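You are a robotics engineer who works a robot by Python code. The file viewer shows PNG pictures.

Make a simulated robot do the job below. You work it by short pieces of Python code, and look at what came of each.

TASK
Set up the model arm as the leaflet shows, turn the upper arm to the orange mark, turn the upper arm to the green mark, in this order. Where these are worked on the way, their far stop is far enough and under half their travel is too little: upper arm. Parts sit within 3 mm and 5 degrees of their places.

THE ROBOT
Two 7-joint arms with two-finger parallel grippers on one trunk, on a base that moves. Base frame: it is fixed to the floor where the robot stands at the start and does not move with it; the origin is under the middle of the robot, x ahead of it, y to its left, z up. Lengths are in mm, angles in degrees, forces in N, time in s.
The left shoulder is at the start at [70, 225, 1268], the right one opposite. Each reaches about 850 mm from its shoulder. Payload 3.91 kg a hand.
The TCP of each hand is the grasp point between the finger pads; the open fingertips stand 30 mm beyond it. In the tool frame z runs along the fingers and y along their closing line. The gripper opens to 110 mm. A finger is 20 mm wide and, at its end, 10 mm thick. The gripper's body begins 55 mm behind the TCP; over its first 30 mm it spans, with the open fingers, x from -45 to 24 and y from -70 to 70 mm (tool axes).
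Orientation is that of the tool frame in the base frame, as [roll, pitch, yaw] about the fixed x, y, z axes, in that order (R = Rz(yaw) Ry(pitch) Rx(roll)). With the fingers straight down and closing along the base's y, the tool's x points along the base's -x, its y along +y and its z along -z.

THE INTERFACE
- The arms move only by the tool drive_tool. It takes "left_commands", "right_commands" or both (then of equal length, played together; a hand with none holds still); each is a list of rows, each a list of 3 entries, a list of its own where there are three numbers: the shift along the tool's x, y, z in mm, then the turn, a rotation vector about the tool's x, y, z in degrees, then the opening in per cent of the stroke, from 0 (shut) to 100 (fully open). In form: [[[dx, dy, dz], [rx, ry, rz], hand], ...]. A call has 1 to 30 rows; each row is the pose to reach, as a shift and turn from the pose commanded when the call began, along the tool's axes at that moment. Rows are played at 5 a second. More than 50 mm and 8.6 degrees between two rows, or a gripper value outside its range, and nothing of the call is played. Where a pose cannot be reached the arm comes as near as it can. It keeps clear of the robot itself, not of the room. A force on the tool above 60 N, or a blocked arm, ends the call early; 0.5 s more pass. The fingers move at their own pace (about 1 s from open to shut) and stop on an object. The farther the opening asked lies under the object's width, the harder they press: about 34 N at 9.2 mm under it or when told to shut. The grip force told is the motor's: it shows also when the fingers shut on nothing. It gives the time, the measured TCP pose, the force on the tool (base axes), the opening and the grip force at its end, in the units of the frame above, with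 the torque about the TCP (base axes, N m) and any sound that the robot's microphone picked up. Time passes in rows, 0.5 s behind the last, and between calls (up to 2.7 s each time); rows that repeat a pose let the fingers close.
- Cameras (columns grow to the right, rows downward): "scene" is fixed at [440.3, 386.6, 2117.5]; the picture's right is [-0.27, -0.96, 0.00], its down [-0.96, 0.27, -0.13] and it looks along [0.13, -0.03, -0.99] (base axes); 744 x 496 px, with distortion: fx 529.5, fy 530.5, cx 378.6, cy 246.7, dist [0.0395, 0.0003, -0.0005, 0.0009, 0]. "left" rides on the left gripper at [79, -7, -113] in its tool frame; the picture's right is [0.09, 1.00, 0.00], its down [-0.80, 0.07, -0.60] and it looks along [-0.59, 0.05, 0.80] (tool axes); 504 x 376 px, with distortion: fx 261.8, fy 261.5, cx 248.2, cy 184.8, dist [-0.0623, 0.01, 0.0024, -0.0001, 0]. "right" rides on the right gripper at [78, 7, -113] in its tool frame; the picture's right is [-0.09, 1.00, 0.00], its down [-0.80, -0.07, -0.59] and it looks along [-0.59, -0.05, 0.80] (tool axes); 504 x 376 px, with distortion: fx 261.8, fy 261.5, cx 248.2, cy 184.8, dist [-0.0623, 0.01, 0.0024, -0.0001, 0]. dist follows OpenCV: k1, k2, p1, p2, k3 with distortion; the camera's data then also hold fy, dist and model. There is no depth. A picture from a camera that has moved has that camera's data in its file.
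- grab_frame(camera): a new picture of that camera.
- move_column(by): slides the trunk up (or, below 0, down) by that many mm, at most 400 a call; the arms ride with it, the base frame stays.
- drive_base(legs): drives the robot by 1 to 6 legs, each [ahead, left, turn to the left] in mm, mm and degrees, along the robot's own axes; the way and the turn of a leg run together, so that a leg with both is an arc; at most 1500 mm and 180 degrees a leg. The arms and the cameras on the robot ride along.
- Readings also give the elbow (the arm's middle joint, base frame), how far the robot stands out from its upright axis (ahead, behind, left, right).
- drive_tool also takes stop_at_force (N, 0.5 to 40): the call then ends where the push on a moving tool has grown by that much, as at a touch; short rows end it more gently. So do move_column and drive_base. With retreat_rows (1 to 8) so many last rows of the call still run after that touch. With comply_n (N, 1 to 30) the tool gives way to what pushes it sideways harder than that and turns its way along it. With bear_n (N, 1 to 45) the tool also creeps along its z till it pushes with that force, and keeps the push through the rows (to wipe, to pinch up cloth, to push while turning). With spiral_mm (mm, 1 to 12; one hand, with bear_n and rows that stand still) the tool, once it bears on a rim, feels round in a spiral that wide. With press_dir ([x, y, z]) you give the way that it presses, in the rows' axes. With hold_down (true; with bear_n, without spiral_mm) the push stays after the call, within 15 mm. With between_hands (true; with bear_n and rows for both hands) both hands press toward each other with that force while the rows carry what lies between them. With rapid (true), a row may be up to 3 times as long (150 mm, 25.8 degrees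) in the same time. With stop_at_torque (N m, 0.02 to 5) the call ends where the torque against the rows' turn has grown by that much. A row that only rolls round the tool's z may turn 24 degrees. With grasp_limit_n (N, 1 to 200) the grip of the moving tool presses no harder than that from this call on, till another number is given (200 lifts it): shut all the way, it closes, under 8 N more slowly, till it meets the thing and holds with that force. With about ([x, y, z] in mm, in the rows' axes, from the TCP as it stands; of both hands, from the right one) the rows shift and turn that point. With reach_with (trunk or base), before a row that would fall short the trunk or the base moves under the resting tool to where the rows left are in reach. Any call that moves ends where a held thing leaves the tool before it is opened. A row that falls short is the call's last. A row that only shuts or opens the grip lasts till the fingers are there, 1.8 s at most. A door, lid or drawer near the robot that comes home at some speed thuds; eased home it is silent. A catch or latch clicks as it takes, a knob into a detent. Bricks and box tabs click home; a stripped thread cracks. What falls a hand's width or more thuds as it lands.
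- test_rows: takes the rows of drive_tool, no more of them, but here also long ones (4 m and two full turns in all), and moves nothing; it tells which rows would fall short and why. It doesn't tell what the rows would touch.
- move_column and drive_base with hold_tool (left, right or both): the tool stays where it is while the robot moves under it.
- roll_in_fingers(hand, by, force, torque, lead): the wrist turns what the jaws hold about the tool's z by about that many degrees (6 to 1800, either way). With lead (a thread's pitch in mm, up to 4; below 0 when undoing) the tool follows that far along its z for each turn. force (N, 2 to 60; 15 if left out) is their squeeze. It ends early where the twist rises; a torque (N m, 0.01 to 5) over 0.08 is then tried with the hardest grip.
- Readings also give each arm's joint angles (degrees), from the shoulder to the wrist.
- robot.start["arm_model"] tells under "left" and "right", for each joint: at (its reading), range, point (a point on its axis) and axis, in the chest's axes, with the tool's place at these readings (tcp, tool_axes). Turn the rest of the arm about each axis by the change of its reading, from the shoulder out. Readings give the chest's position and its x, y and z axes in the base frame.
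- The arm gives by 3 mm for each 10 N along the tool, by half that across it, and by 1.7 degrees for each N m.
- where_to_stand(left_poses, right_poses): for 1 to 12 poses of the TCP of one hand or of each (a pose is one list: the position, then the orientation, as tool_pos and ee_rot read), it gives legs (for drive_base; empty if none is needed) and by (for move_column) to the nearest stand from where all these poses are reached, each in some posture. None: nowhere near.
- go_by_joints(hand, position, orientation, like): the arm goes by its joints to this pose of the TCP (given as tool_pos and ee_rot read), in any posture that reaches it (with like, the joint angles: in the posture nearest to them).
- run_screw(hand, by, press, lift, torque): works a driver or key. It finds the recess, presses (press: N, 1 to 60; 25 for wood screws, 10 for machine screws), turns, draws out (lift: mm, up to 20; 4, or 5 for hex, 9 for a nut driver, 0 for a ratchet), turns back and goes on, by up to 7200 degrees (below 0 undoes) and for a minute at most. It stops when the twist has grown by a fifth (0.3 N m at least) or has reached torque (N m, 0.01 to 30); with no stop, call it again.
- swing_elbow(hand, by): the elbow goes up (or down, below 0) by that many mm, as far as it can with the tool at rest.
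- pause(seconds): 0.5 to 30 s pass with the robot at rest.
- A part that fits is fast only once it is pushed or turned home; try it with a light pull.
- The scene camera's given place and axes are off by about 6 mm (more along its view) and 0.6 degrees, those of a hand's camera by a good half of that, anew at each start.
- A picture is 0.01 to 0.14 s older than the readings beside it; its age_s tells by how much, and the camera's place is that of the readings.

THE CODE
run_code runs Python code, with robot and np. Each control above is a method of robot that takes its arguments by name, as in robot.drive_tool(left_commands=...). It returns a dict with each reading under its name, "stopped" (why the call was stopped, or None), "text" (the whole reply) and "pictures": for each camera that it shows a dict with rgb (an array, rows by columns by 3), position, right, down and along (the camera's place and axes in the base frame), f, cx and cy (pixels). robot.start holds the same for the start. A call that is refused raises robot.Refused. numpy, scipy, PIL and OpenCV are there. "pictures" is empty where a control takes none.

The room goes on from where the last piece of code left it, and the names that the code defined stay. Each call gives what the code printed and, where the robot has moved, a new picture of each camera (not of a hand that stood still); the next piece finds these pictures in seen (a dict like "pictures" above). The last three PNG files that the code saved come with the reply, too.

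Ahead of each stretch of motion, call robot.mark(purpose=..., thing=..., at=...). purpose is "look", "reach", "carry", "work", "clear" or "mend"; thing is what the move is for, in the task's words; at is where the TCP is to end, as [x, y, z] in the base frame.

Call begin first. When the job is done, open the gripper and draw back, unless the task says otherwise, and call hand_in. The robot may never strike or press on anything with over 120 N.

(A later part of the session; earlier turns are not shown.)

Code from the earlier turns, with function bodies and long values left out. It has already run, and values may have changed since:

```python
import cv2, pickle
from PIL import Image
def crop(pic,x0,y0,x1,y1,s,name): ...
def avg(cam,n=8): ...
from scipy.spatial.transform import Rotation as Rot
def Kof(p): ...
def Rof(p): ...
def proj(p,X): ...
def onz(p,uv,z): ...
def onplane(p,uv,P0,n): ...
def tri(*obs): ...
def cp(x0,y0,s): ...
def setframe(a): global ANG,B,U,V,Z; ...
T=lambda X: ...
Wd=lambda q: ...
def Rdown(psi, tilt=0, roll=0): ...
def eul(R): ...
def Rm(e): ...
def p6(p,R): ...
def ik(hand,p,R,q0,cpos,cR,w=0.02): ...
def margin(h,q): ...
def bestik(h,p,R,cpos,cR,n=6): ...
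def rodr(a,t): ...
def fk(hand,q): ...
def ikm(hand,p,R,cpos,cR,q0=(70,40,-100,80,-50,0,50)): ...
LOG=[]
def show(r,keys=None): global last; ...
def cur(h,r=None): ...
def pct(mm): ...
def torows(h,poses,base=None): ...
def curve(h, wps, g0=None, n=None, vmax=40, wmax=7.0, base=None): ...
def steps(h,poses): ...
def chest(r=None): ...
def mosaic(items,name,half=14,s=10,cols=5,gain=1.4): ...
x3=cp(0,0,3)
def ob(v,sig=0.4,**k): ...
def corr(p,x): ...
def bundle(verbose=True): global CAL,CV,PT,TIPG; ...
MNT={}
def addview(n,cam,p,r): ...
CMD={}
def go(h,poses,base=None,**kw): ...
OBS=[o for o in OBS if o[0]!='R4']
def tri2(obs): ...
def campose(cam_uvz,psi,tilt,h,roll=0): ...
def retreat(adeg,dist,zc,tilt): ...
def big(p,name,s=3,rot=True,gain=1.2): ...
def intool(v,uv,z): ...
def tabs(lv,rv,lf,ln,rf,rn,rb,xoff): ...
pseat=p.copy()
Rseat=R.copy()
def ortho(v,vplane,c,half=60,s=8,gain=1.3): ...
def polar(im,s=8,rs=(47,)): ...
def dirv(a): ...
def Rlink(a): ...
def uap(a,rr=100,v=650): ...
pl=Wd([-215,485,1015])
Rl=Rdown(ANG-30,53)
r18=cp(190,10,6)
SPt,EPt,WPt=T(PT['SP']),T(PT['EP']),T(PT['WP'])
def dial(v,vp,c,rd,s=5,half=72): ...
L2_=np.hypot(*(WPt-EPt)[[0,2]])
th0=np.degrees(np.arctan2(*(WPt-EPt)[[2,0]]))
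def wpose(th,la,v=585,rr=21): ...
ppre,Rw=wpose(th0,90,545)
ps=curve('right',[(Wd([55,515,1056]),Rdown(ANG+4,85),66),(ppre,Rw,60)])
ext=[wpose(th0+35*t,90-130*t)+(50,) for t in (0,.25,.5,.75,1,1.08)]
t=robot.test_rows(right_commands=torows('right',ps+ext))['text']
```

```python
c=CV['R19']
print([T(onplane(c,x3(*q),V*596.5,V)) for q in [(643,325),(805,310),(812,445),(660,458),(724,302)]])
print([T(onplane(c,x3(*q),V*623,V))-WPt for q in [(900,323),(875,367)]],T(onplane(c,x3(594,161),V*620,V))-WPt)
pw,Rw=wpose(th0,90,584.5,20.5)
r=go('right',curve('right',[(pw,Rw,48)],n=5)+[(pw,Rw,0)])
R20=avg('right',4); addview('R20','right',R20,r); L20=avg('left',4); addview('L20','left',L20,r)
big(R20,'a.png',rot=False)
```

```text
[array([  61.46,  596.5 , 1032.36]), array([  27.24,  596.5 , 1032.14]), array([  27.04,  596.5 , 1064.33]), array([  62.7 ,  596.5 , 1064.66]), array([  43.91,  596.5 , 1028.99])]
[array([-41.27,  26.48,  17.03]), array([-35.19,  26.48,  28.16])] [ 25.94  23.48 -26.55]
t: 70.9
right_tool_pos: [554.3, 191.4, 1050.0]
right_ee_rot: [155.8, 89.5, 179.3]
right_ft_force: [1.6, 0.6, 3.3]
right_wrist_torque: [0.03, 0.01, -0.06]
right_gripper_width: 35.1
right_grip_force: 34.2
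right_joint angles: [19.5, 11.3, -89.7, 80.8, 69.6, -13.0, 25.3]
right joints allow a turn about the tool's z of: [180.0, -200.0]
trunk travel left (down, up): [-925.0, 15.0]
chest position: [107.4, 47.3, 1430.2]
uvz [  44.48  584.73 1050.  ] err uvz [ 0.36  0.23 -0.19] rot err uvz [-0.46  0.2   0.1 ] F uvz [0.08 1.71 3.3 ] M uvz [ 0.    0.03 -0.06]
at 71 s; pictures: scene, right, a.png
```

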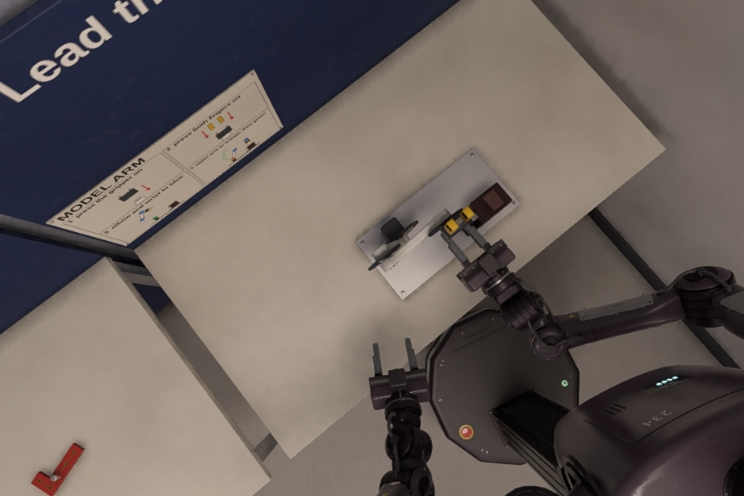

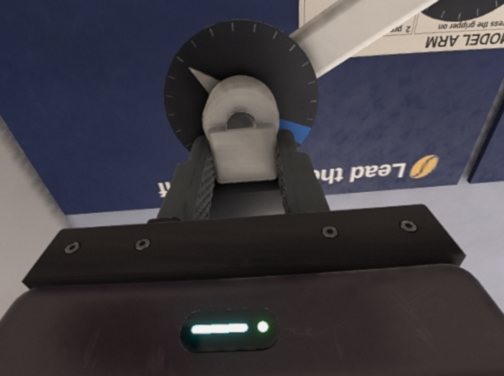

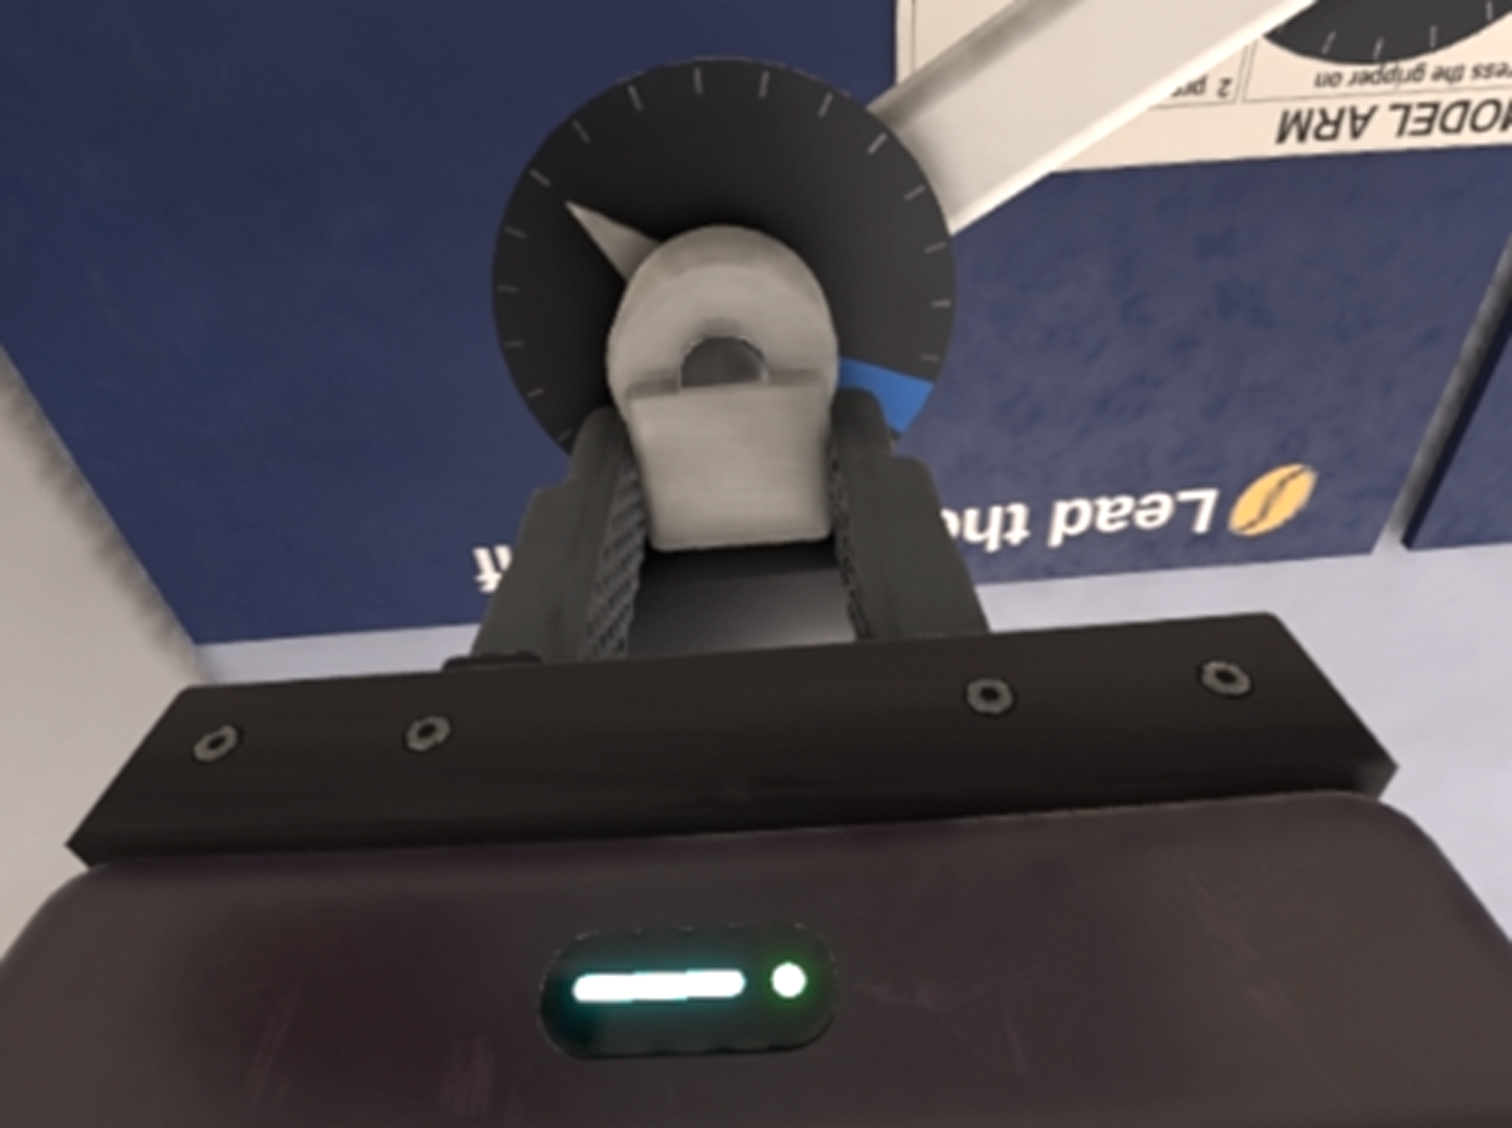

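```python
def wt(t): return wpose(th0+35*t,90-130*t,584.5,20.5)+(0,)
robot.mark(purpose='work',thing='elbow and wrist of the model arm',at=[float(x) for x in wt(1)[0]])
ps=[wt(t) for t in (0.02,0.06,0.11,0.16,0.21,0.26,0.30)]
r=go('right',ps,base=CMD['right'][:2],stop_at_force=30)
R21=avg('right',4); addview('R21','right',R21,r); L21=avg('left',4); addview('L21','left',L21,r)
big(R21,'a.png',s=2,rot=False); big(L21,'b.png',s=3,rot=False)
```

```text
t: 72.8
right_tool_pos: [552.6, 191.8, 1065.8]
right_ee_rot: [90.7, 52.2, 114.0]
right_ft_force: [2.3, -5.7, -7.8]
right_wrist_torque: [-0.3, -0.42, -0.02]
right_gripper_width: 35.5
right_grip_force: 34.2
right_joint angles: [14.5, 11.5, -82.4, 85.5, 65.1, -9.4, 56.9]
right joints allow a turn about the tool's z of: [140.0, -240.0]
trunk travel left (down, up): [-925.0, 15.0]
chest position: [110.2, 46.9, 1429.1]
uvz [  43.44  583.32 1065.8 ] err uvz [ 3.21 -1.18 -3.54] rot err uvz [-0.43 -1.2   0.05] F uvz [ 6.14 -0.15 -7.8 ] M uvz [ 0.27 -0.44 -0.02]
at 73 s; pictures: scene, right, a.png, b.png
```

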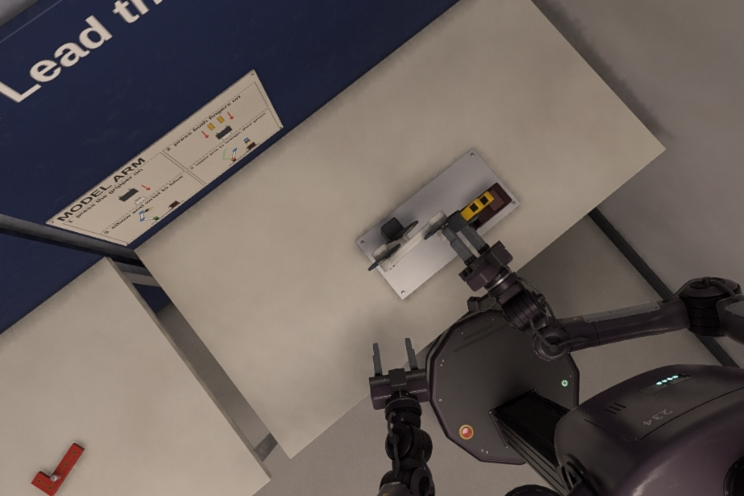

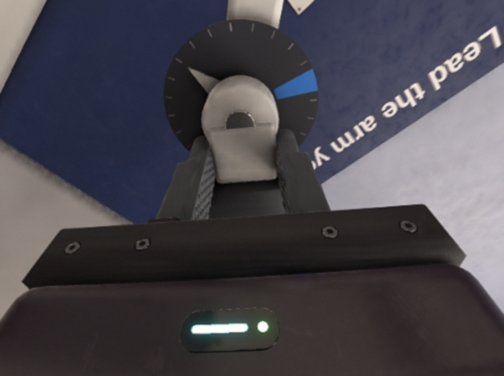

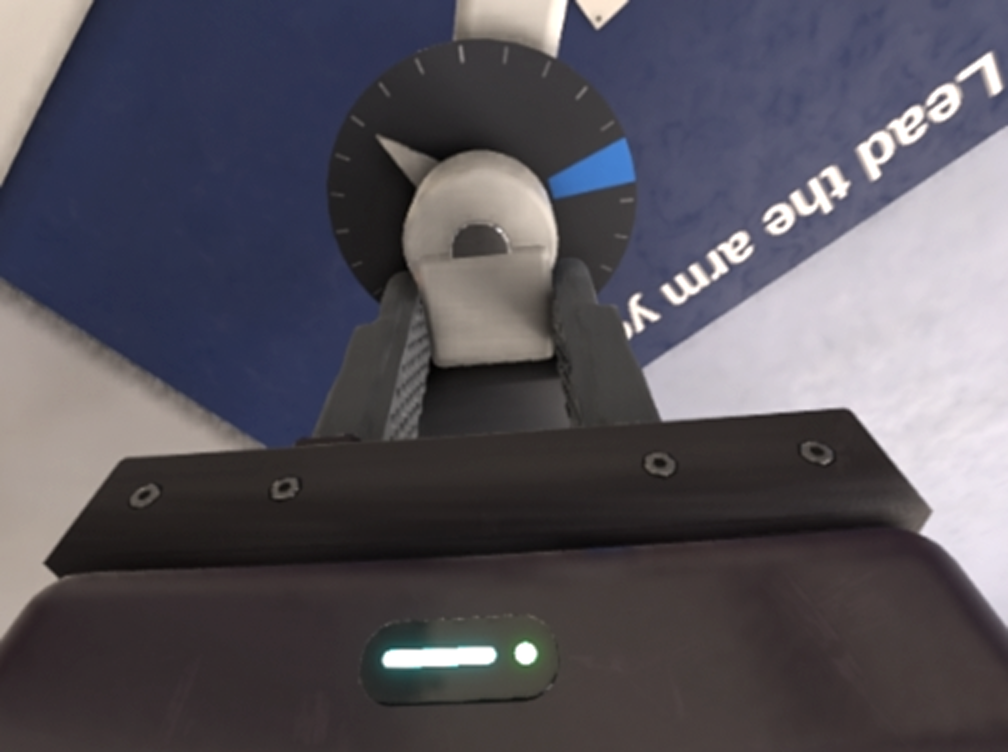

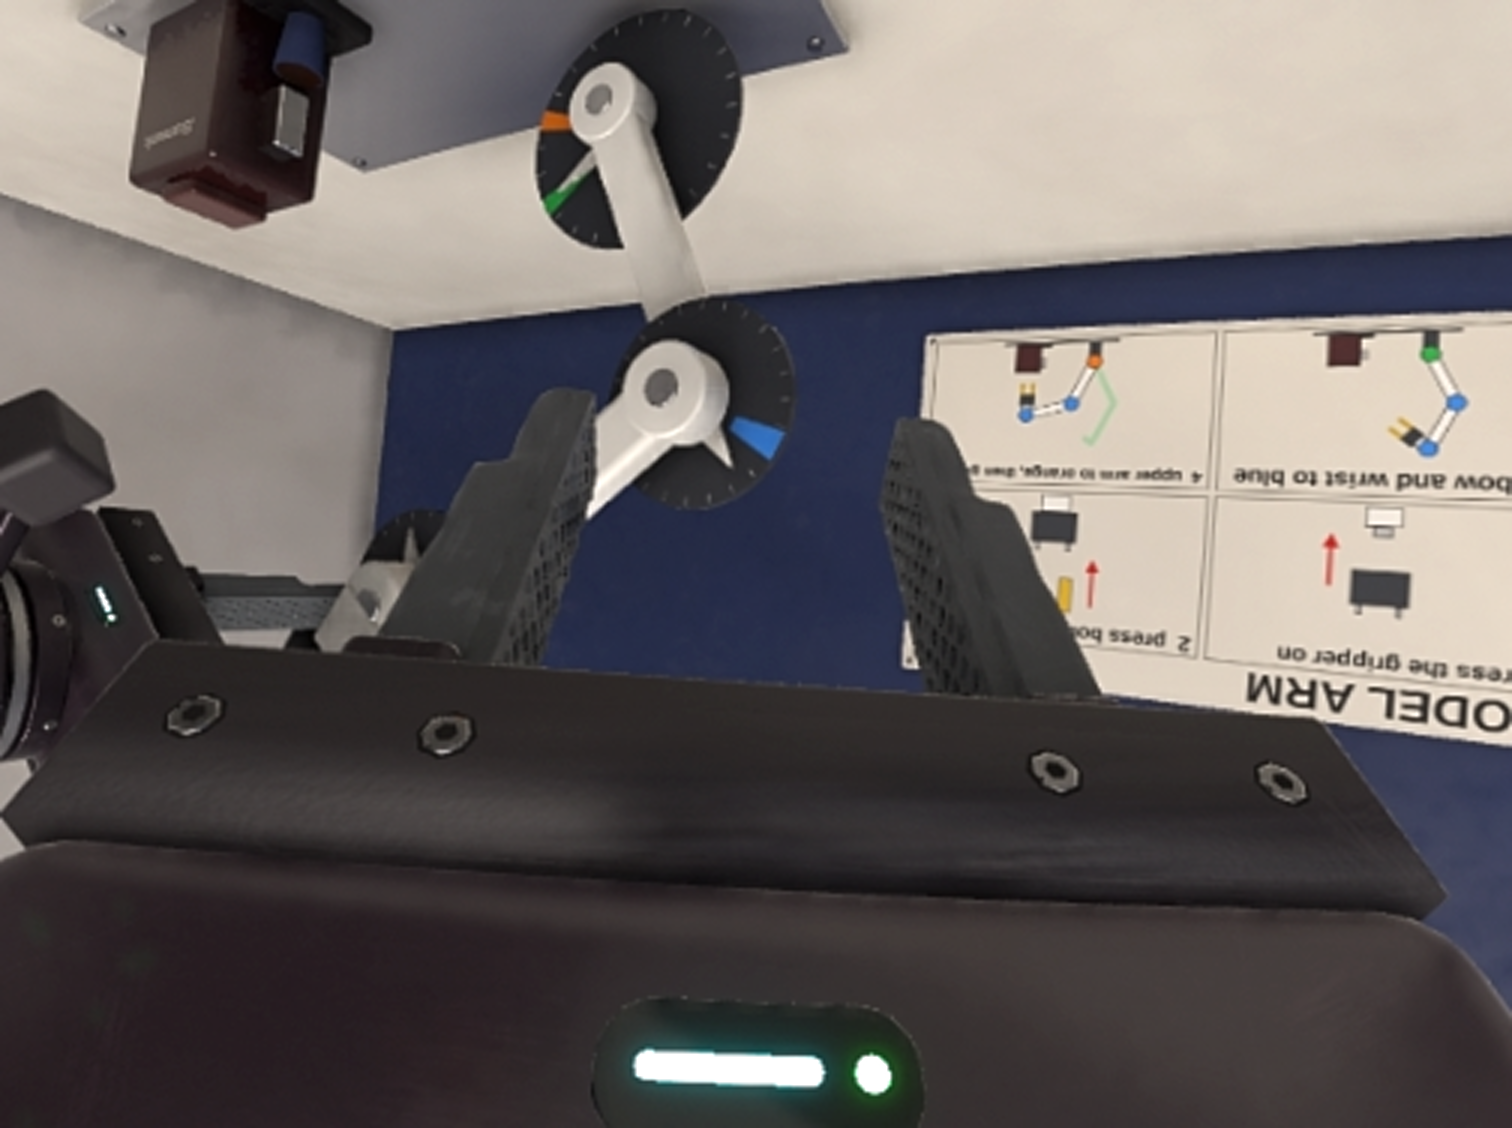

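```python
def wt(t): return wpose(th0+35*t+1.2*(t-.3)/.7,90-130*t-0.8*(t-.3)/.7,584.5,20.5)+(0,)
ps=[wt(t) for t in [0.33]+list(np.linspace(0.38,0.94,12))+[0.98,1.0]]
print(robot.test_rows(right_commands=torows('right',ps,CMD['right'][:2]))['text'])
r=go('right',ps,base=CMD['right'][:2],stop_at_force=25)
R22=avg('right',4); addview('R22','right',R22,r); L22=avg('left',4); addview('L22','left',L22,r)
big(R22,'a.png',s=3,rot=False); big(L22,'b.png',s=3,rot=False)
```

```text
every row is in reach
t: 76.3
right_tool_pos: [530.9, 240.3, 1077.9]
right_ee_rot: [90.6, -39.9, 112.9]
right_ft_force: [2.0, -3.4, -10.9]
right_wrist_torque: [-0.19, -0.43, -0.32]
right_gripper_width: 35.5
right_grip_force: 34.1
right_joint angles: [0.6, -0.8, -66.6, 83.9, 53.3, 2.6, 134.2]
right joints allow a turn about the tool's z of: [40.0, -330.0]
trunk travel left (down, up): [-925.0, 15.0]
chest position: [109.0, 48.2, 1430.4]
uvz [  -9.69  582.67 1077.9 ] err uvz [ 4.18 -1.83 -4.24] rot err uvz [-0.46 -0.9  -0.11] F uvz [  3.91   0.49 -10.9 ] M uvz [ 0.32 -0.35 -0.32]
at 76 s; pictures: scene, right, a.png, b.png
```

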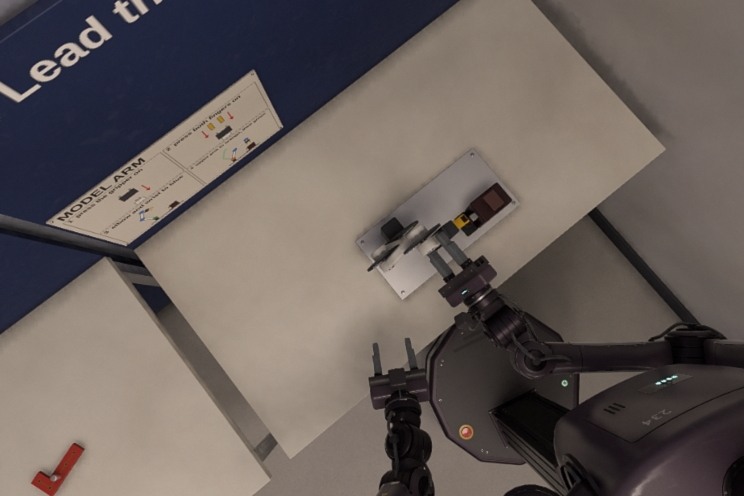

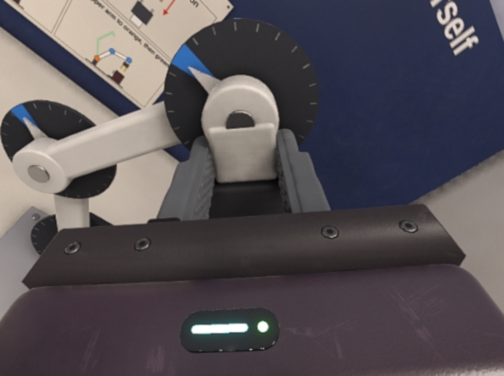

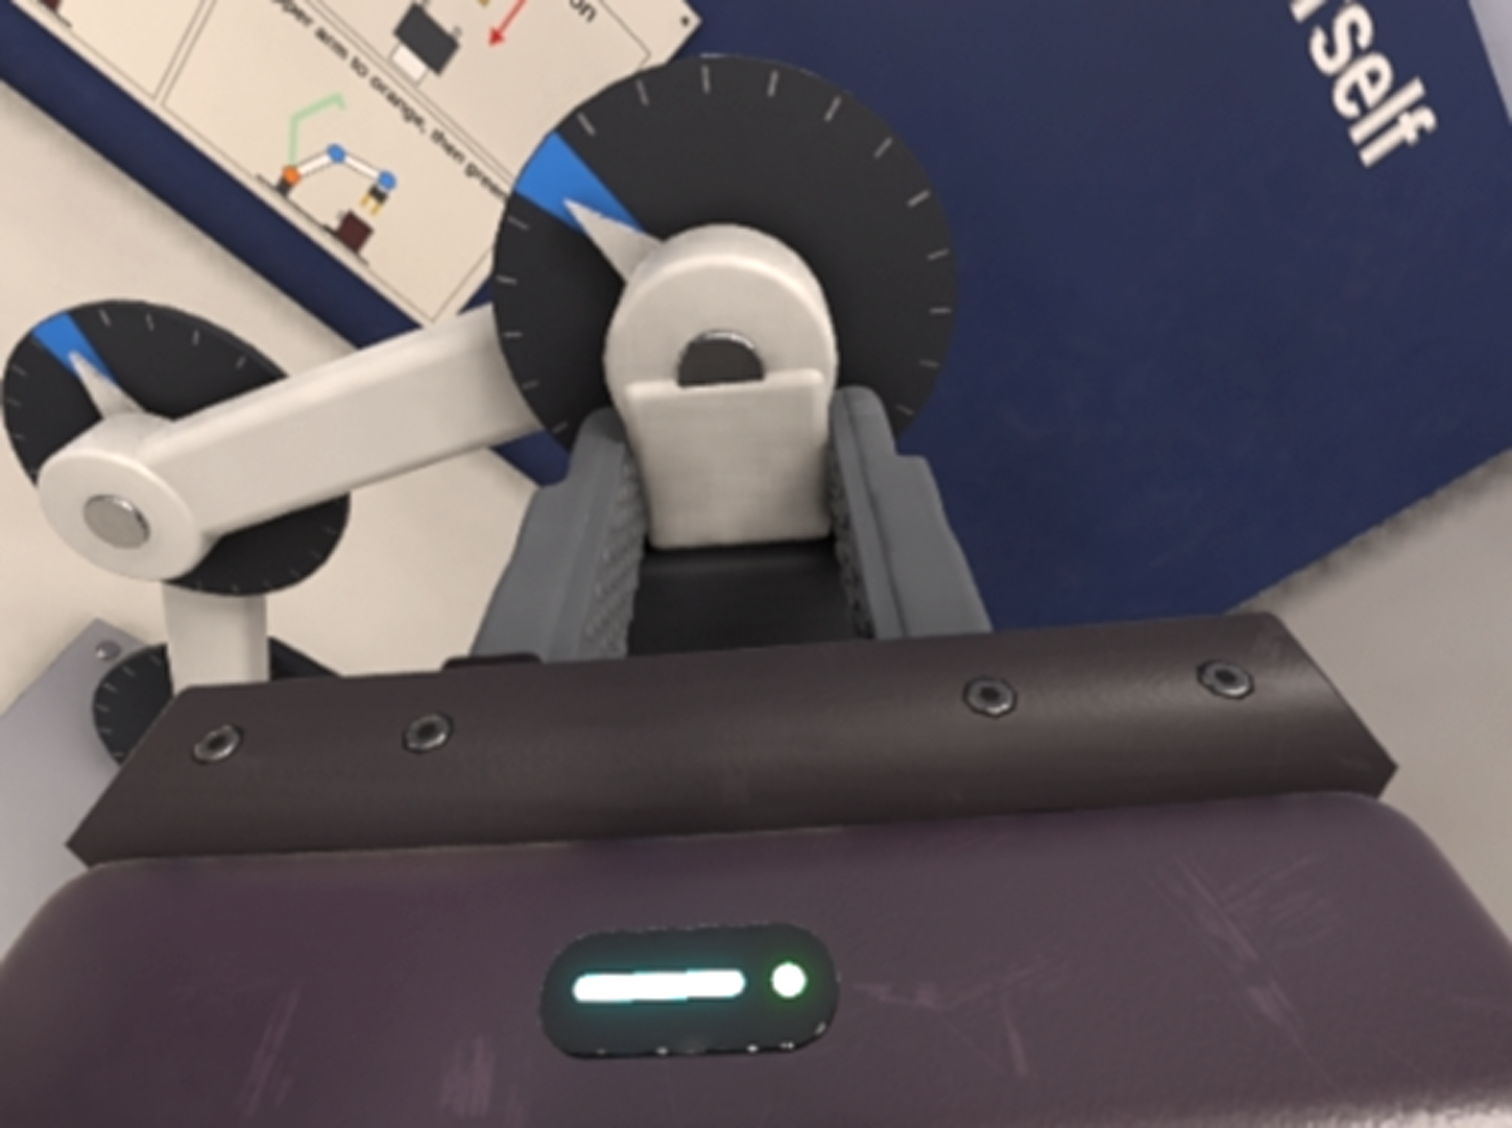

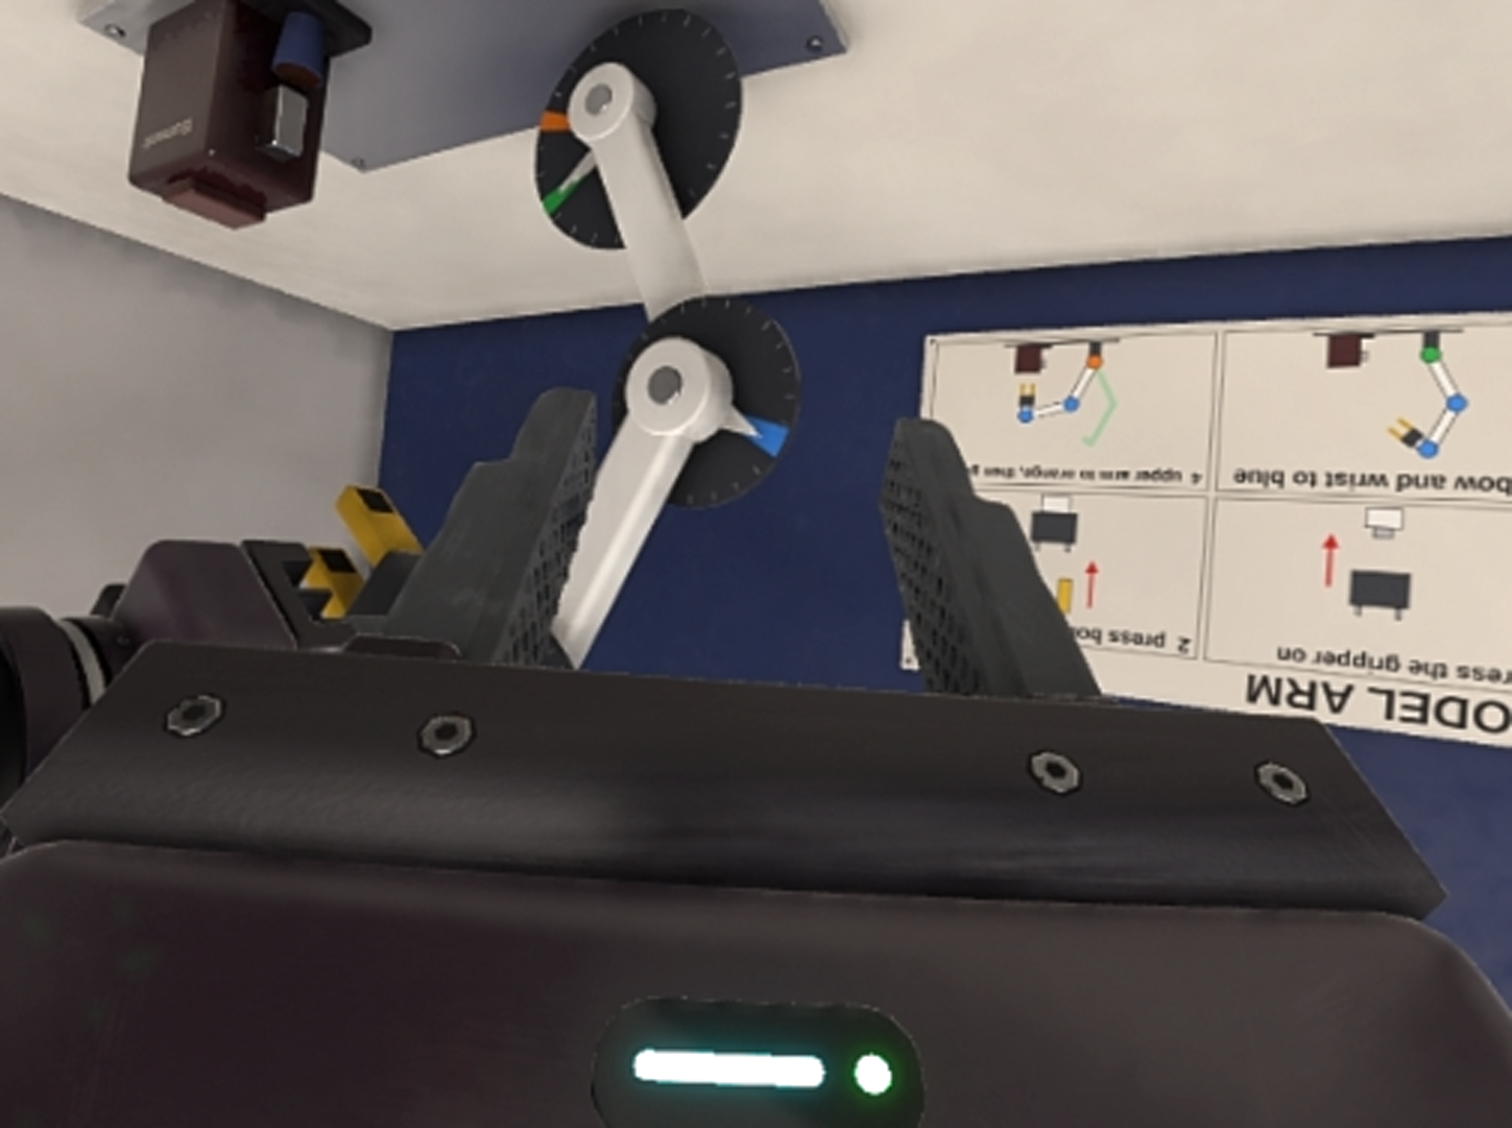

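```python
def ang(p,c): return np.degrees(np.arctan2(p[2]-c[2],p[0]-c[0]))
def pv(v,q,vv): return T(onplane(CV[v],q,V*vv,V))
E1=T(tri((CV['R22'],x3(116,521)),(CV['L22'],x3(664,384)))[0]); print('E',E1,'upper',ang(E1,SPt),ang(pv('L22',x3(664,384),628),pv('L22',x3(598,99),658.2)),ang(pv('L18',x3(658,388),628),pv('L18',x3(598,101),658.2)))
W1=pv('R22',x3(721,371),596.5); Er=pv('R22',x3(116,521),628); print('W',W1,'fore',ang(W1,E1),ang(W1,Er),np.hypot(*(W1-E1)[[0,2]]))
print('wrist ptr',ang(pv('R22',x3(565,199),620),W1),'blue',[ang(pv('R22',x3(*q),623),W1) for q in [(555,131),(513,190)]])
print('elbow ptr R',ang(pv('R22',x3(68,351),650),Er),'blue',[ang(pv('R22',x3(*q),653),Er) for q in [(68,311),(31,331)]])
El=pv('L22',x3(664,384),628)
print('elbow ptr L',ang(pv('L22',x3(763,438),650),El),'blue',[ang(pv('L22',x3(*q),653),El) for q in [(789,429),(777,457)]])
Image.fromarray(np.vstack([np.hstack([dial('R22',623,W1[[0,2]],46),dial('R22',653,Er[[0,2]],46)]),np.hstack([dial('L22',685,SPt[[0,2]],66),dial('L22',653,El[[0,2]],46)])])).save('a.png')
```

```text
E [-98.4  628.12 947.32] upper 116.94914294513202 115.94697394958821 114.95461330300871
W [ -26.44  596.5  1091.84] fore 63.53217367202656 63.65524919320422 161.4425483855494
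wrist ptr -174.245970105784 blue [np.float64(175.7886728323347), np.float64(-167.26383556587504)]
elbow ptr R 150.7850805613717 blue [np.float64(144.7927579640523), np.float64(161.49731186081965)]
elbow ptr L 153.05116846319385 blue [np.float64(163.10867261074662), np.float64(148.3362975856264)]
at 76 s; pictures: a.png
```

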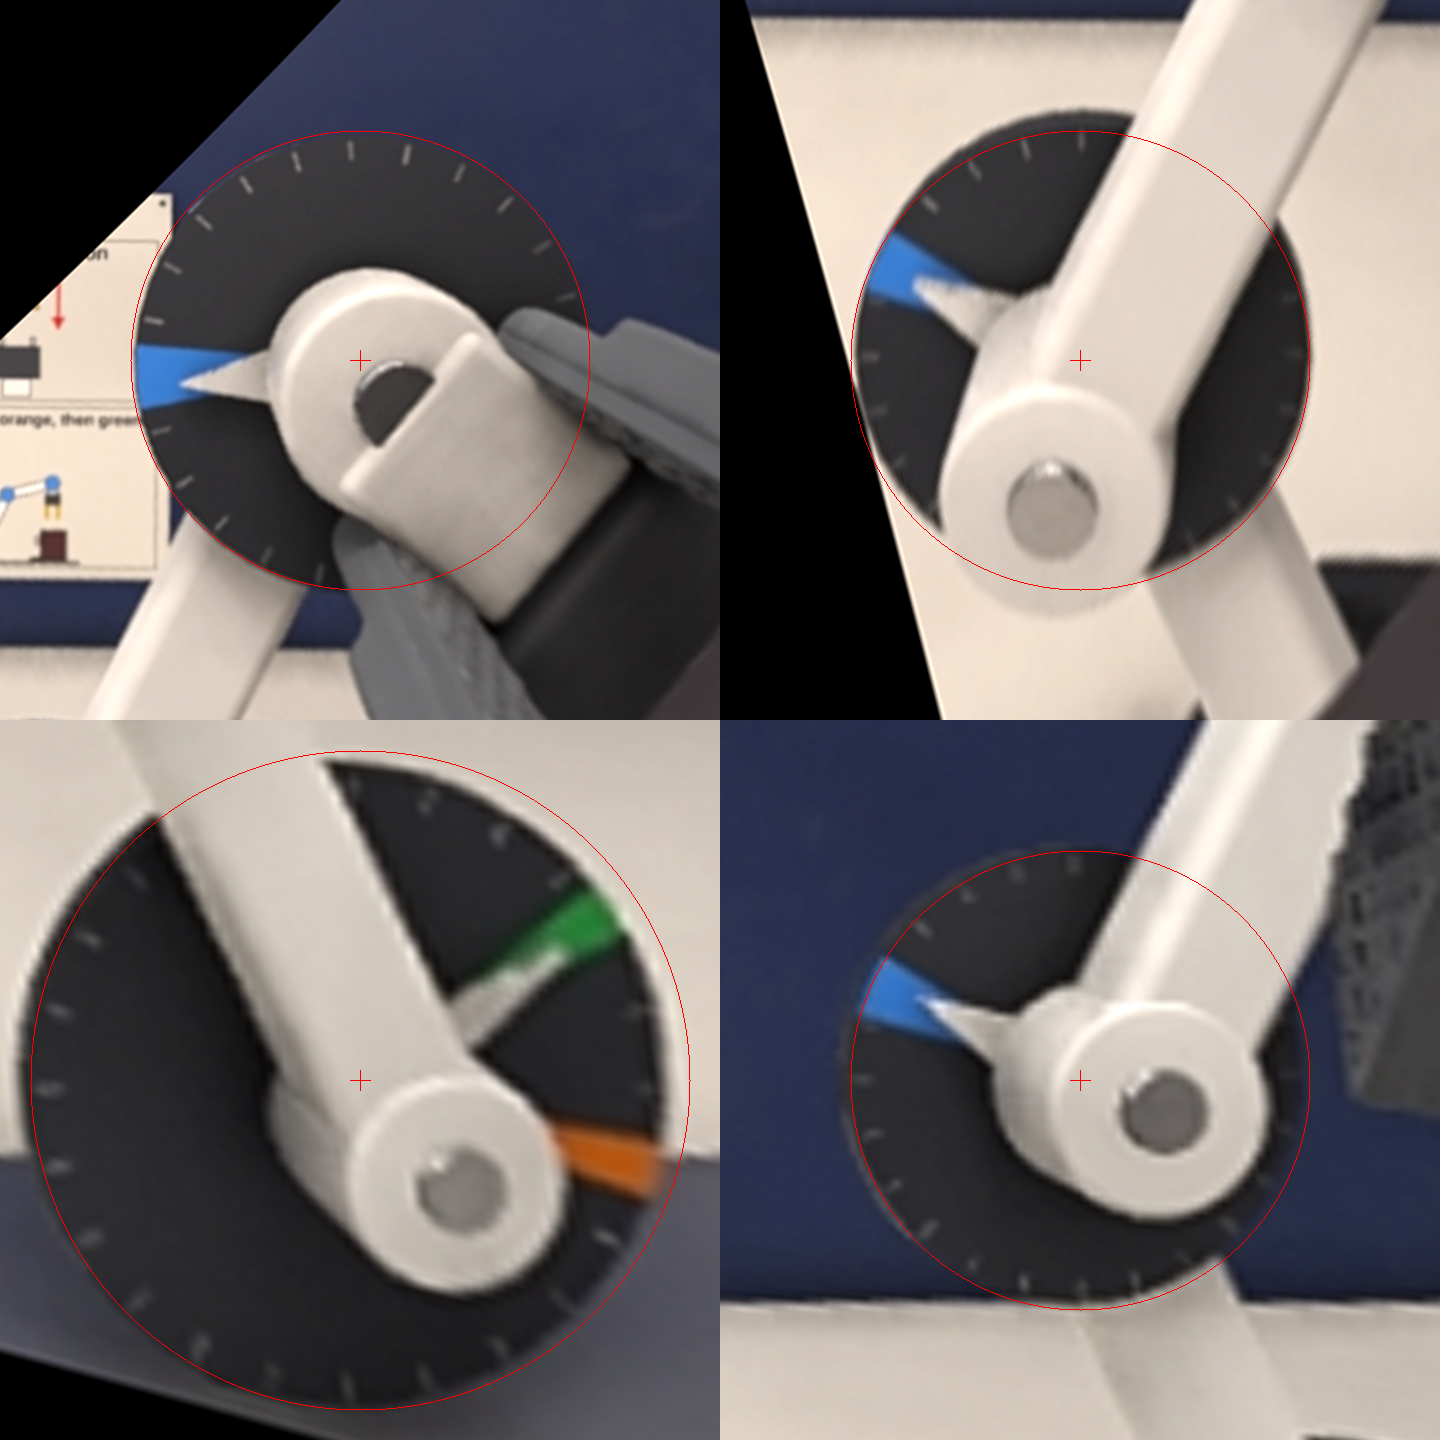

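```python
print([T(x['left_tool_pos']) for x in LOG[-5:]])
pc,Rc,_=CMD['right']; d=6.5*dirv(154.5)+0.8*dirv(64.5)
ps=[(pc+d*k,Rc@Rot.from_euler('z',-0.7*k,degrees=True).as_matrix(),0) for k in (0.4,0.8,1.0)]
r=go('right',ps,base=(pc,Rc),stop_at_force=15)
R23=avg('right',4); addview('R23','right',R23,r); L23=avg('left',4); addview('L23','left',L23,r)
crop(R23,0,10,260,200,5,'a.png'); crop(L23,170,0,280,180,7,'b.png')
```

```text
[array([-210.86,  482.64, 1013.5 ]), array([-211.27,  482.71, 1013.5 ]), array([-211.09,  482.63, 1013.5 ]), array([-210.74,  482.91, 1013.6 ]), array([-213.57,  484.68, 1011.9 ])]
t: 77.2
right_tool_pos: [529.9, 246.1, 1081.1]
right_ee_rot: [90.7, -39.5, 112.8]
right_ft_force: [4.1, -5.3, -8.3]
right_wrist_torque: [-0.42, 0.15, -0.05]
right_gripper_width: 35.5
right_grip_force: 34.1
right_joint angles: [1.3, -1.6, -67.7, 83.3, 54.4, 1.9, 133.7]
right joints allow a turn about the tool's z of: [40.0, -330.0]
trunk travel left (down, up): [-925.0, 15.0]
chest position: [108.8, 47.9, 1430.2]
uvz [ -15.41  584.06 1081.1 ] err uvz [ 3.98 -0.44 -4.56] rot err uvz [-0.54 -0.6  -0.15] F uvz [ 6.49  1.66 -8.3 ] M uvz [-0.3  -0.33 -0.05]
at 77 s; pictures: scene, right, a.png, b.png
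```

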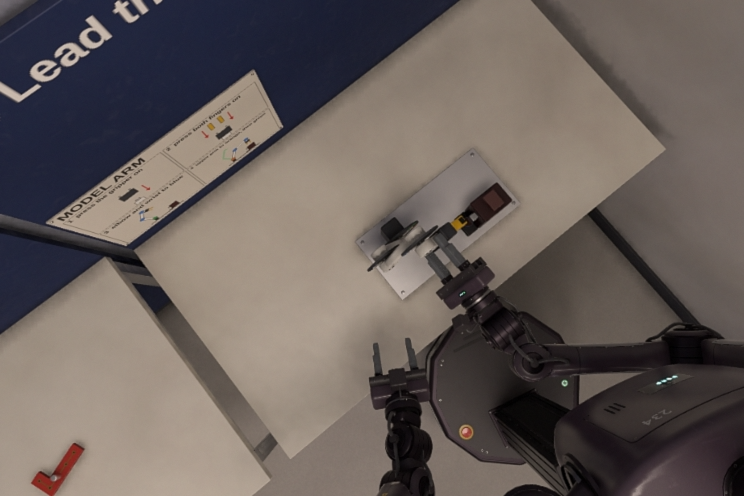

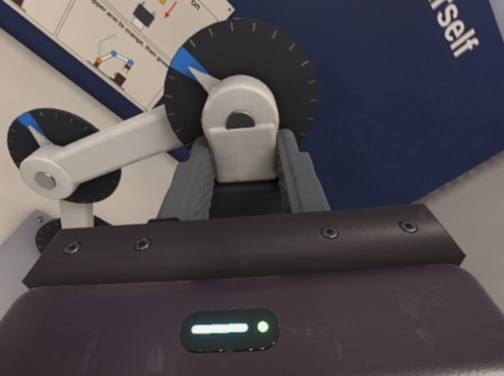

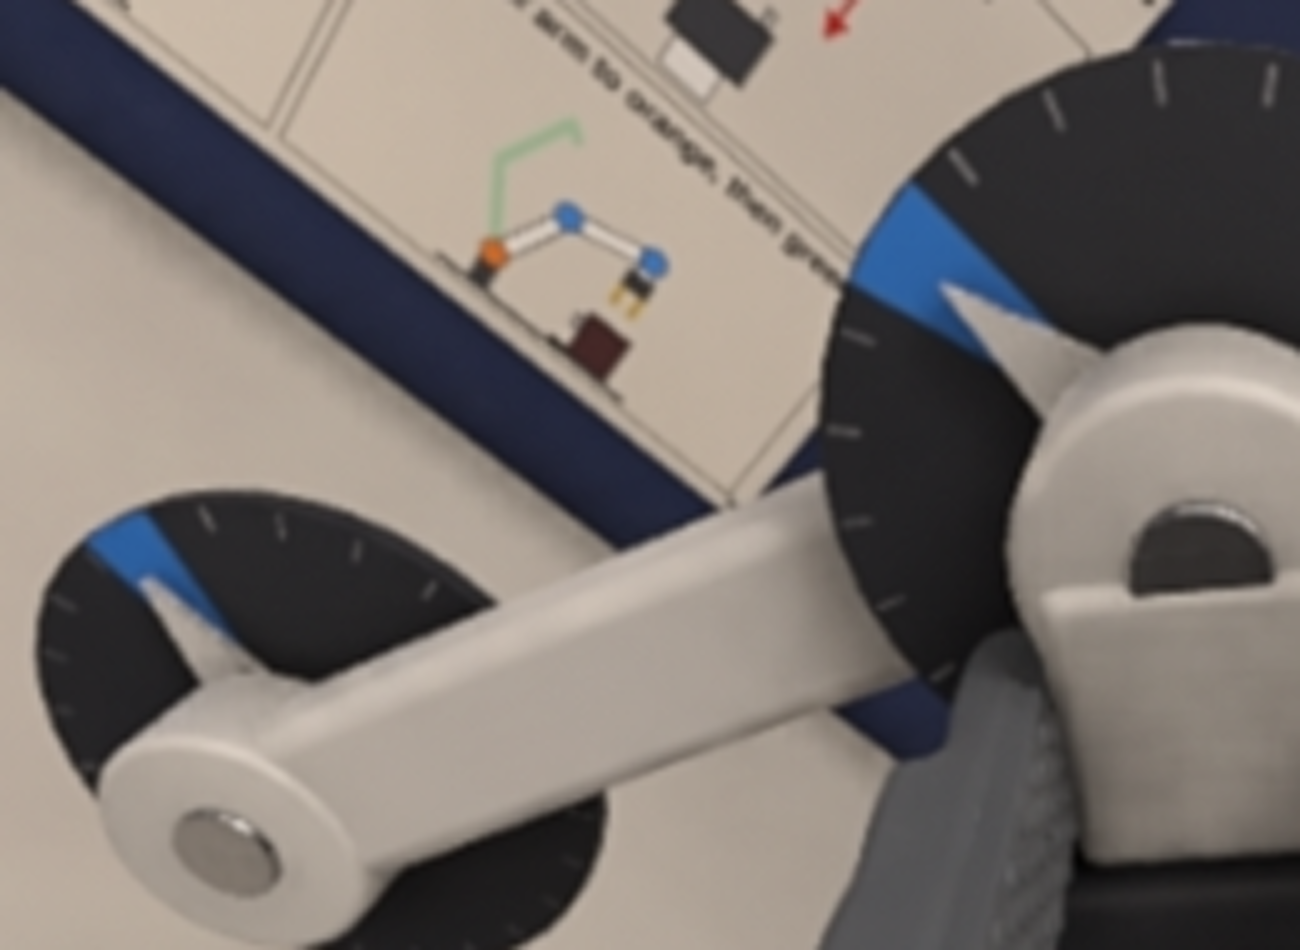

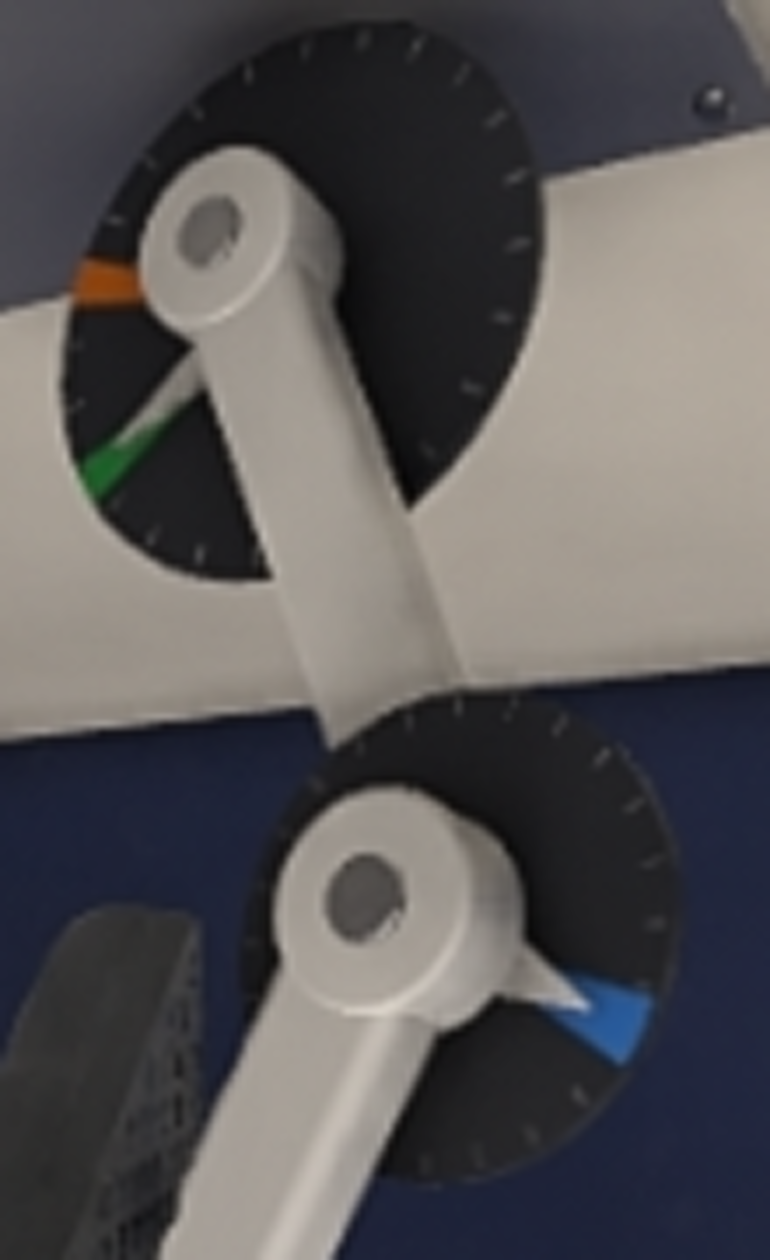

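```python
def model(a):
    S_=np.array([SPt[0],SPt[2]]); d=lambda t:np.array([np.cos(np.radians(t)),np.sin(np.radians(t))])
    E_=S_+170*d(a); W_=E_+159*d(a-50); f=lambda q,v:Wd([q[0],v,q[1]])
    return [f(S_+60*d(a-80),685),f(E_+42*d(a+40),653),f(W_+42*d(a+70),623),f(W_+122*d(a-155),607)]
pts=np.array(model(115)+model(65)); print(T(pts))
cands=[]
p,R=cur('right')
for u_ in (190,220,250):
 for v_ in (440,470):
  for z_ in (1040,1070):
   for hd in (25,35,45,55):
    for tilt in (70,80,90,100):
     for roll in (70,90,110,130):
        Rr=Rdown(ANG+hd,tilt,roll); tp=Wd([u_,v_,z_-140]); c=dict(CV['R23']); c['position']=tp+Rr@MNT['right'][0]; c['right'],c['down'],c['along']=(Rr@MNT['right'][1]).T
        q=proj(c,pts); m=np.minimum.reduce([q[:,0],504-q[:,0],q[:,1],205-q[:,1]]); fing=(q[:,1]>120)&((q[:,0]<175)|(q[:,0]>320)); m[fing]=-5
        cands.append((m.min(),np.degrees(Rot.from_matrix(R.T@Rr).magnitude()),u_,v_,z_,hd,tilt,roll))
cands.sort(key=lambda a:-a[0]); print(np.array(cands[:15]))
```

```text
[[  27.5   685.    830.79]
 [-131.56  653.    968.19]
 [ -68.14  623.   1090.89]
 [  67.16  607.   1016.13]
 [  36.31  685.    780.84]
 [  39.32  653.    991.01]
 [ 174.08  623.   1021.29]
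 [ 203.78  607.    869.6 ]]
[[  20.16   76.51  250.    440.   1040.     55.    100.     70.  ]
 [  16.78   79.57  250.    440.   1040.     55.     90.     70.  ]
 [   8.05   77.22  220.    440.   1070.     45.     80.     70.  ]
 [   7.66   64.95  250.    470.   1070.     55.    100.     90.  ]
 [   5.91   76.51  250.    470.   1040.     55.    100.     70.  ]
 [   4.05   76.51  220.    470.   1040.     55.    100.     70.  ]
 [   0.35   73.6   220.    440.   1040.     45.     90.     70.  ]
 [  -2.07   76.51  220.    440.   1040.     55.    100.     70.  ]
 [  -2.75   71.03  190.    440.   1040.     45.    100.     70.  ]
 [  -4.62   79.57  220.    440.   1040.     55.     90.     70.  ]
 [  -5.     77.22  190.    440.   1040.     45.     80.     70.  ]
 [  -5.     73.6   190.    440.   1040.     45.     90.     70.  ]
 [  -5.     81.75  190.    440.   1070.     45.     70.     70.  ]
 [  -5.     73.6   190.    440.   1070.     45.     90.     70.  ]
 [  -5.     71.03  190.    440.   1070.     45.    100.     70.  ]]
at 77 s; pictures: none, as the robot has not moved
```

```python
pc,Rc,_=CMD['right']; p,R=cur('right')
prel=pc+0.8*(p-pc); Rrel=Rot.from_matrix([R,R,Rc]).mean().as_matrix()
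po=Wd([250,440,1040]); Ro=Rdown(ANG+55,95,70)
ps=[(prel,Rrel,0),(prel,Rrel,54)]+curve('right',[(prel-V*45,Rrel,56),(Wd([80,480,1068]),Rdown(ANG+20,92,108),56),(po,Ro,56)],g0=54,base=(prel,Rrel),wmax=6.5); print(steps('right',ps)); print(np.array([T(x[0]) for x in ps]))
t=robot.test_rows(right_commands=torows('right',ps,(pc,Rc)))['text']; print(t)
if t.startswith('every'):
    robot.mark(purpose='clear',thing='wrist of the model arm',at=[float(x) for x in po])
    r=go('right',ps,base=(pc,Rc))
    R24=avg('right',4); addview('R24','right',R24,r); L24=avg('left',4); addview('L24','left',L24,r)
    big(R24,'a.png',rot=False); crop(L24,100,0,280,230,6,'b.png')
```

```text
(19, np.float64(26.8332140572901), np.float64(7.438143365856983))
[[ -16.21  584.15 1082.01]
 [ -16.21  584.15 1082.01]
 [ -17.93  567.56 1082.01]
 [ -17.28  540.74 1082.01]
 [  -3.67  527.85 1081.28]
 [  13.62  515.37 1079.08]
 [  33.14  503.41 1075.94]
 [  53.57  492.42 1072.4 ]
 [  73.59  482.83 1069.01]
 [  92.46  474.76 1066.08]
 [ 111.3   467.46 1063.13]
 [ 130.24  460.9  1060.12]
 [ 149.27  455.14 1057.05]
 [ 168.41  450.22 1053.91]
 [ 187.65  446.21 1050.71]
 [ 207.    443.14 1047.44]
 [ 226.48  441.08 1044.1 ]
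 [ 242.14  440.19 1041.38]
 [ 250.    440.   1040.  ]]
every row is in reach
t: 82.5
right_tool_pos: [504.8, -54.2, 1041.1]
right_ee_rot: [84.6, 19.8, 166.8]
right_ft_force: [-1.0, 0.6, 0.5]
right_wrist_torque: [-0.03, 0.01, 0.01]
right_gripper_width: 54.4
right_grip_force: 0.0
right_joint angles: [18.5, 64.1, -80.9, 92.3, 29.9, 53.2, 121.0]
right joints allow a turn about the tool's z of: [110.0, -320.0]
trunk travel left (down, up): [-925.0, 15.0]
chest position: [109.2, 46.2, 1429.4]
uvz [ 250.22  441.76 1041.1 ] err uvz [0.22 1.76 1.1 ] rot err uvz [-0.05  0.13  0.24] F uvz [-0.95 -0.68  0.5 ] M uvz [-0.02 -0.02  0.01]
at 83 s; pictures: scene, right, a.png, b.png
```

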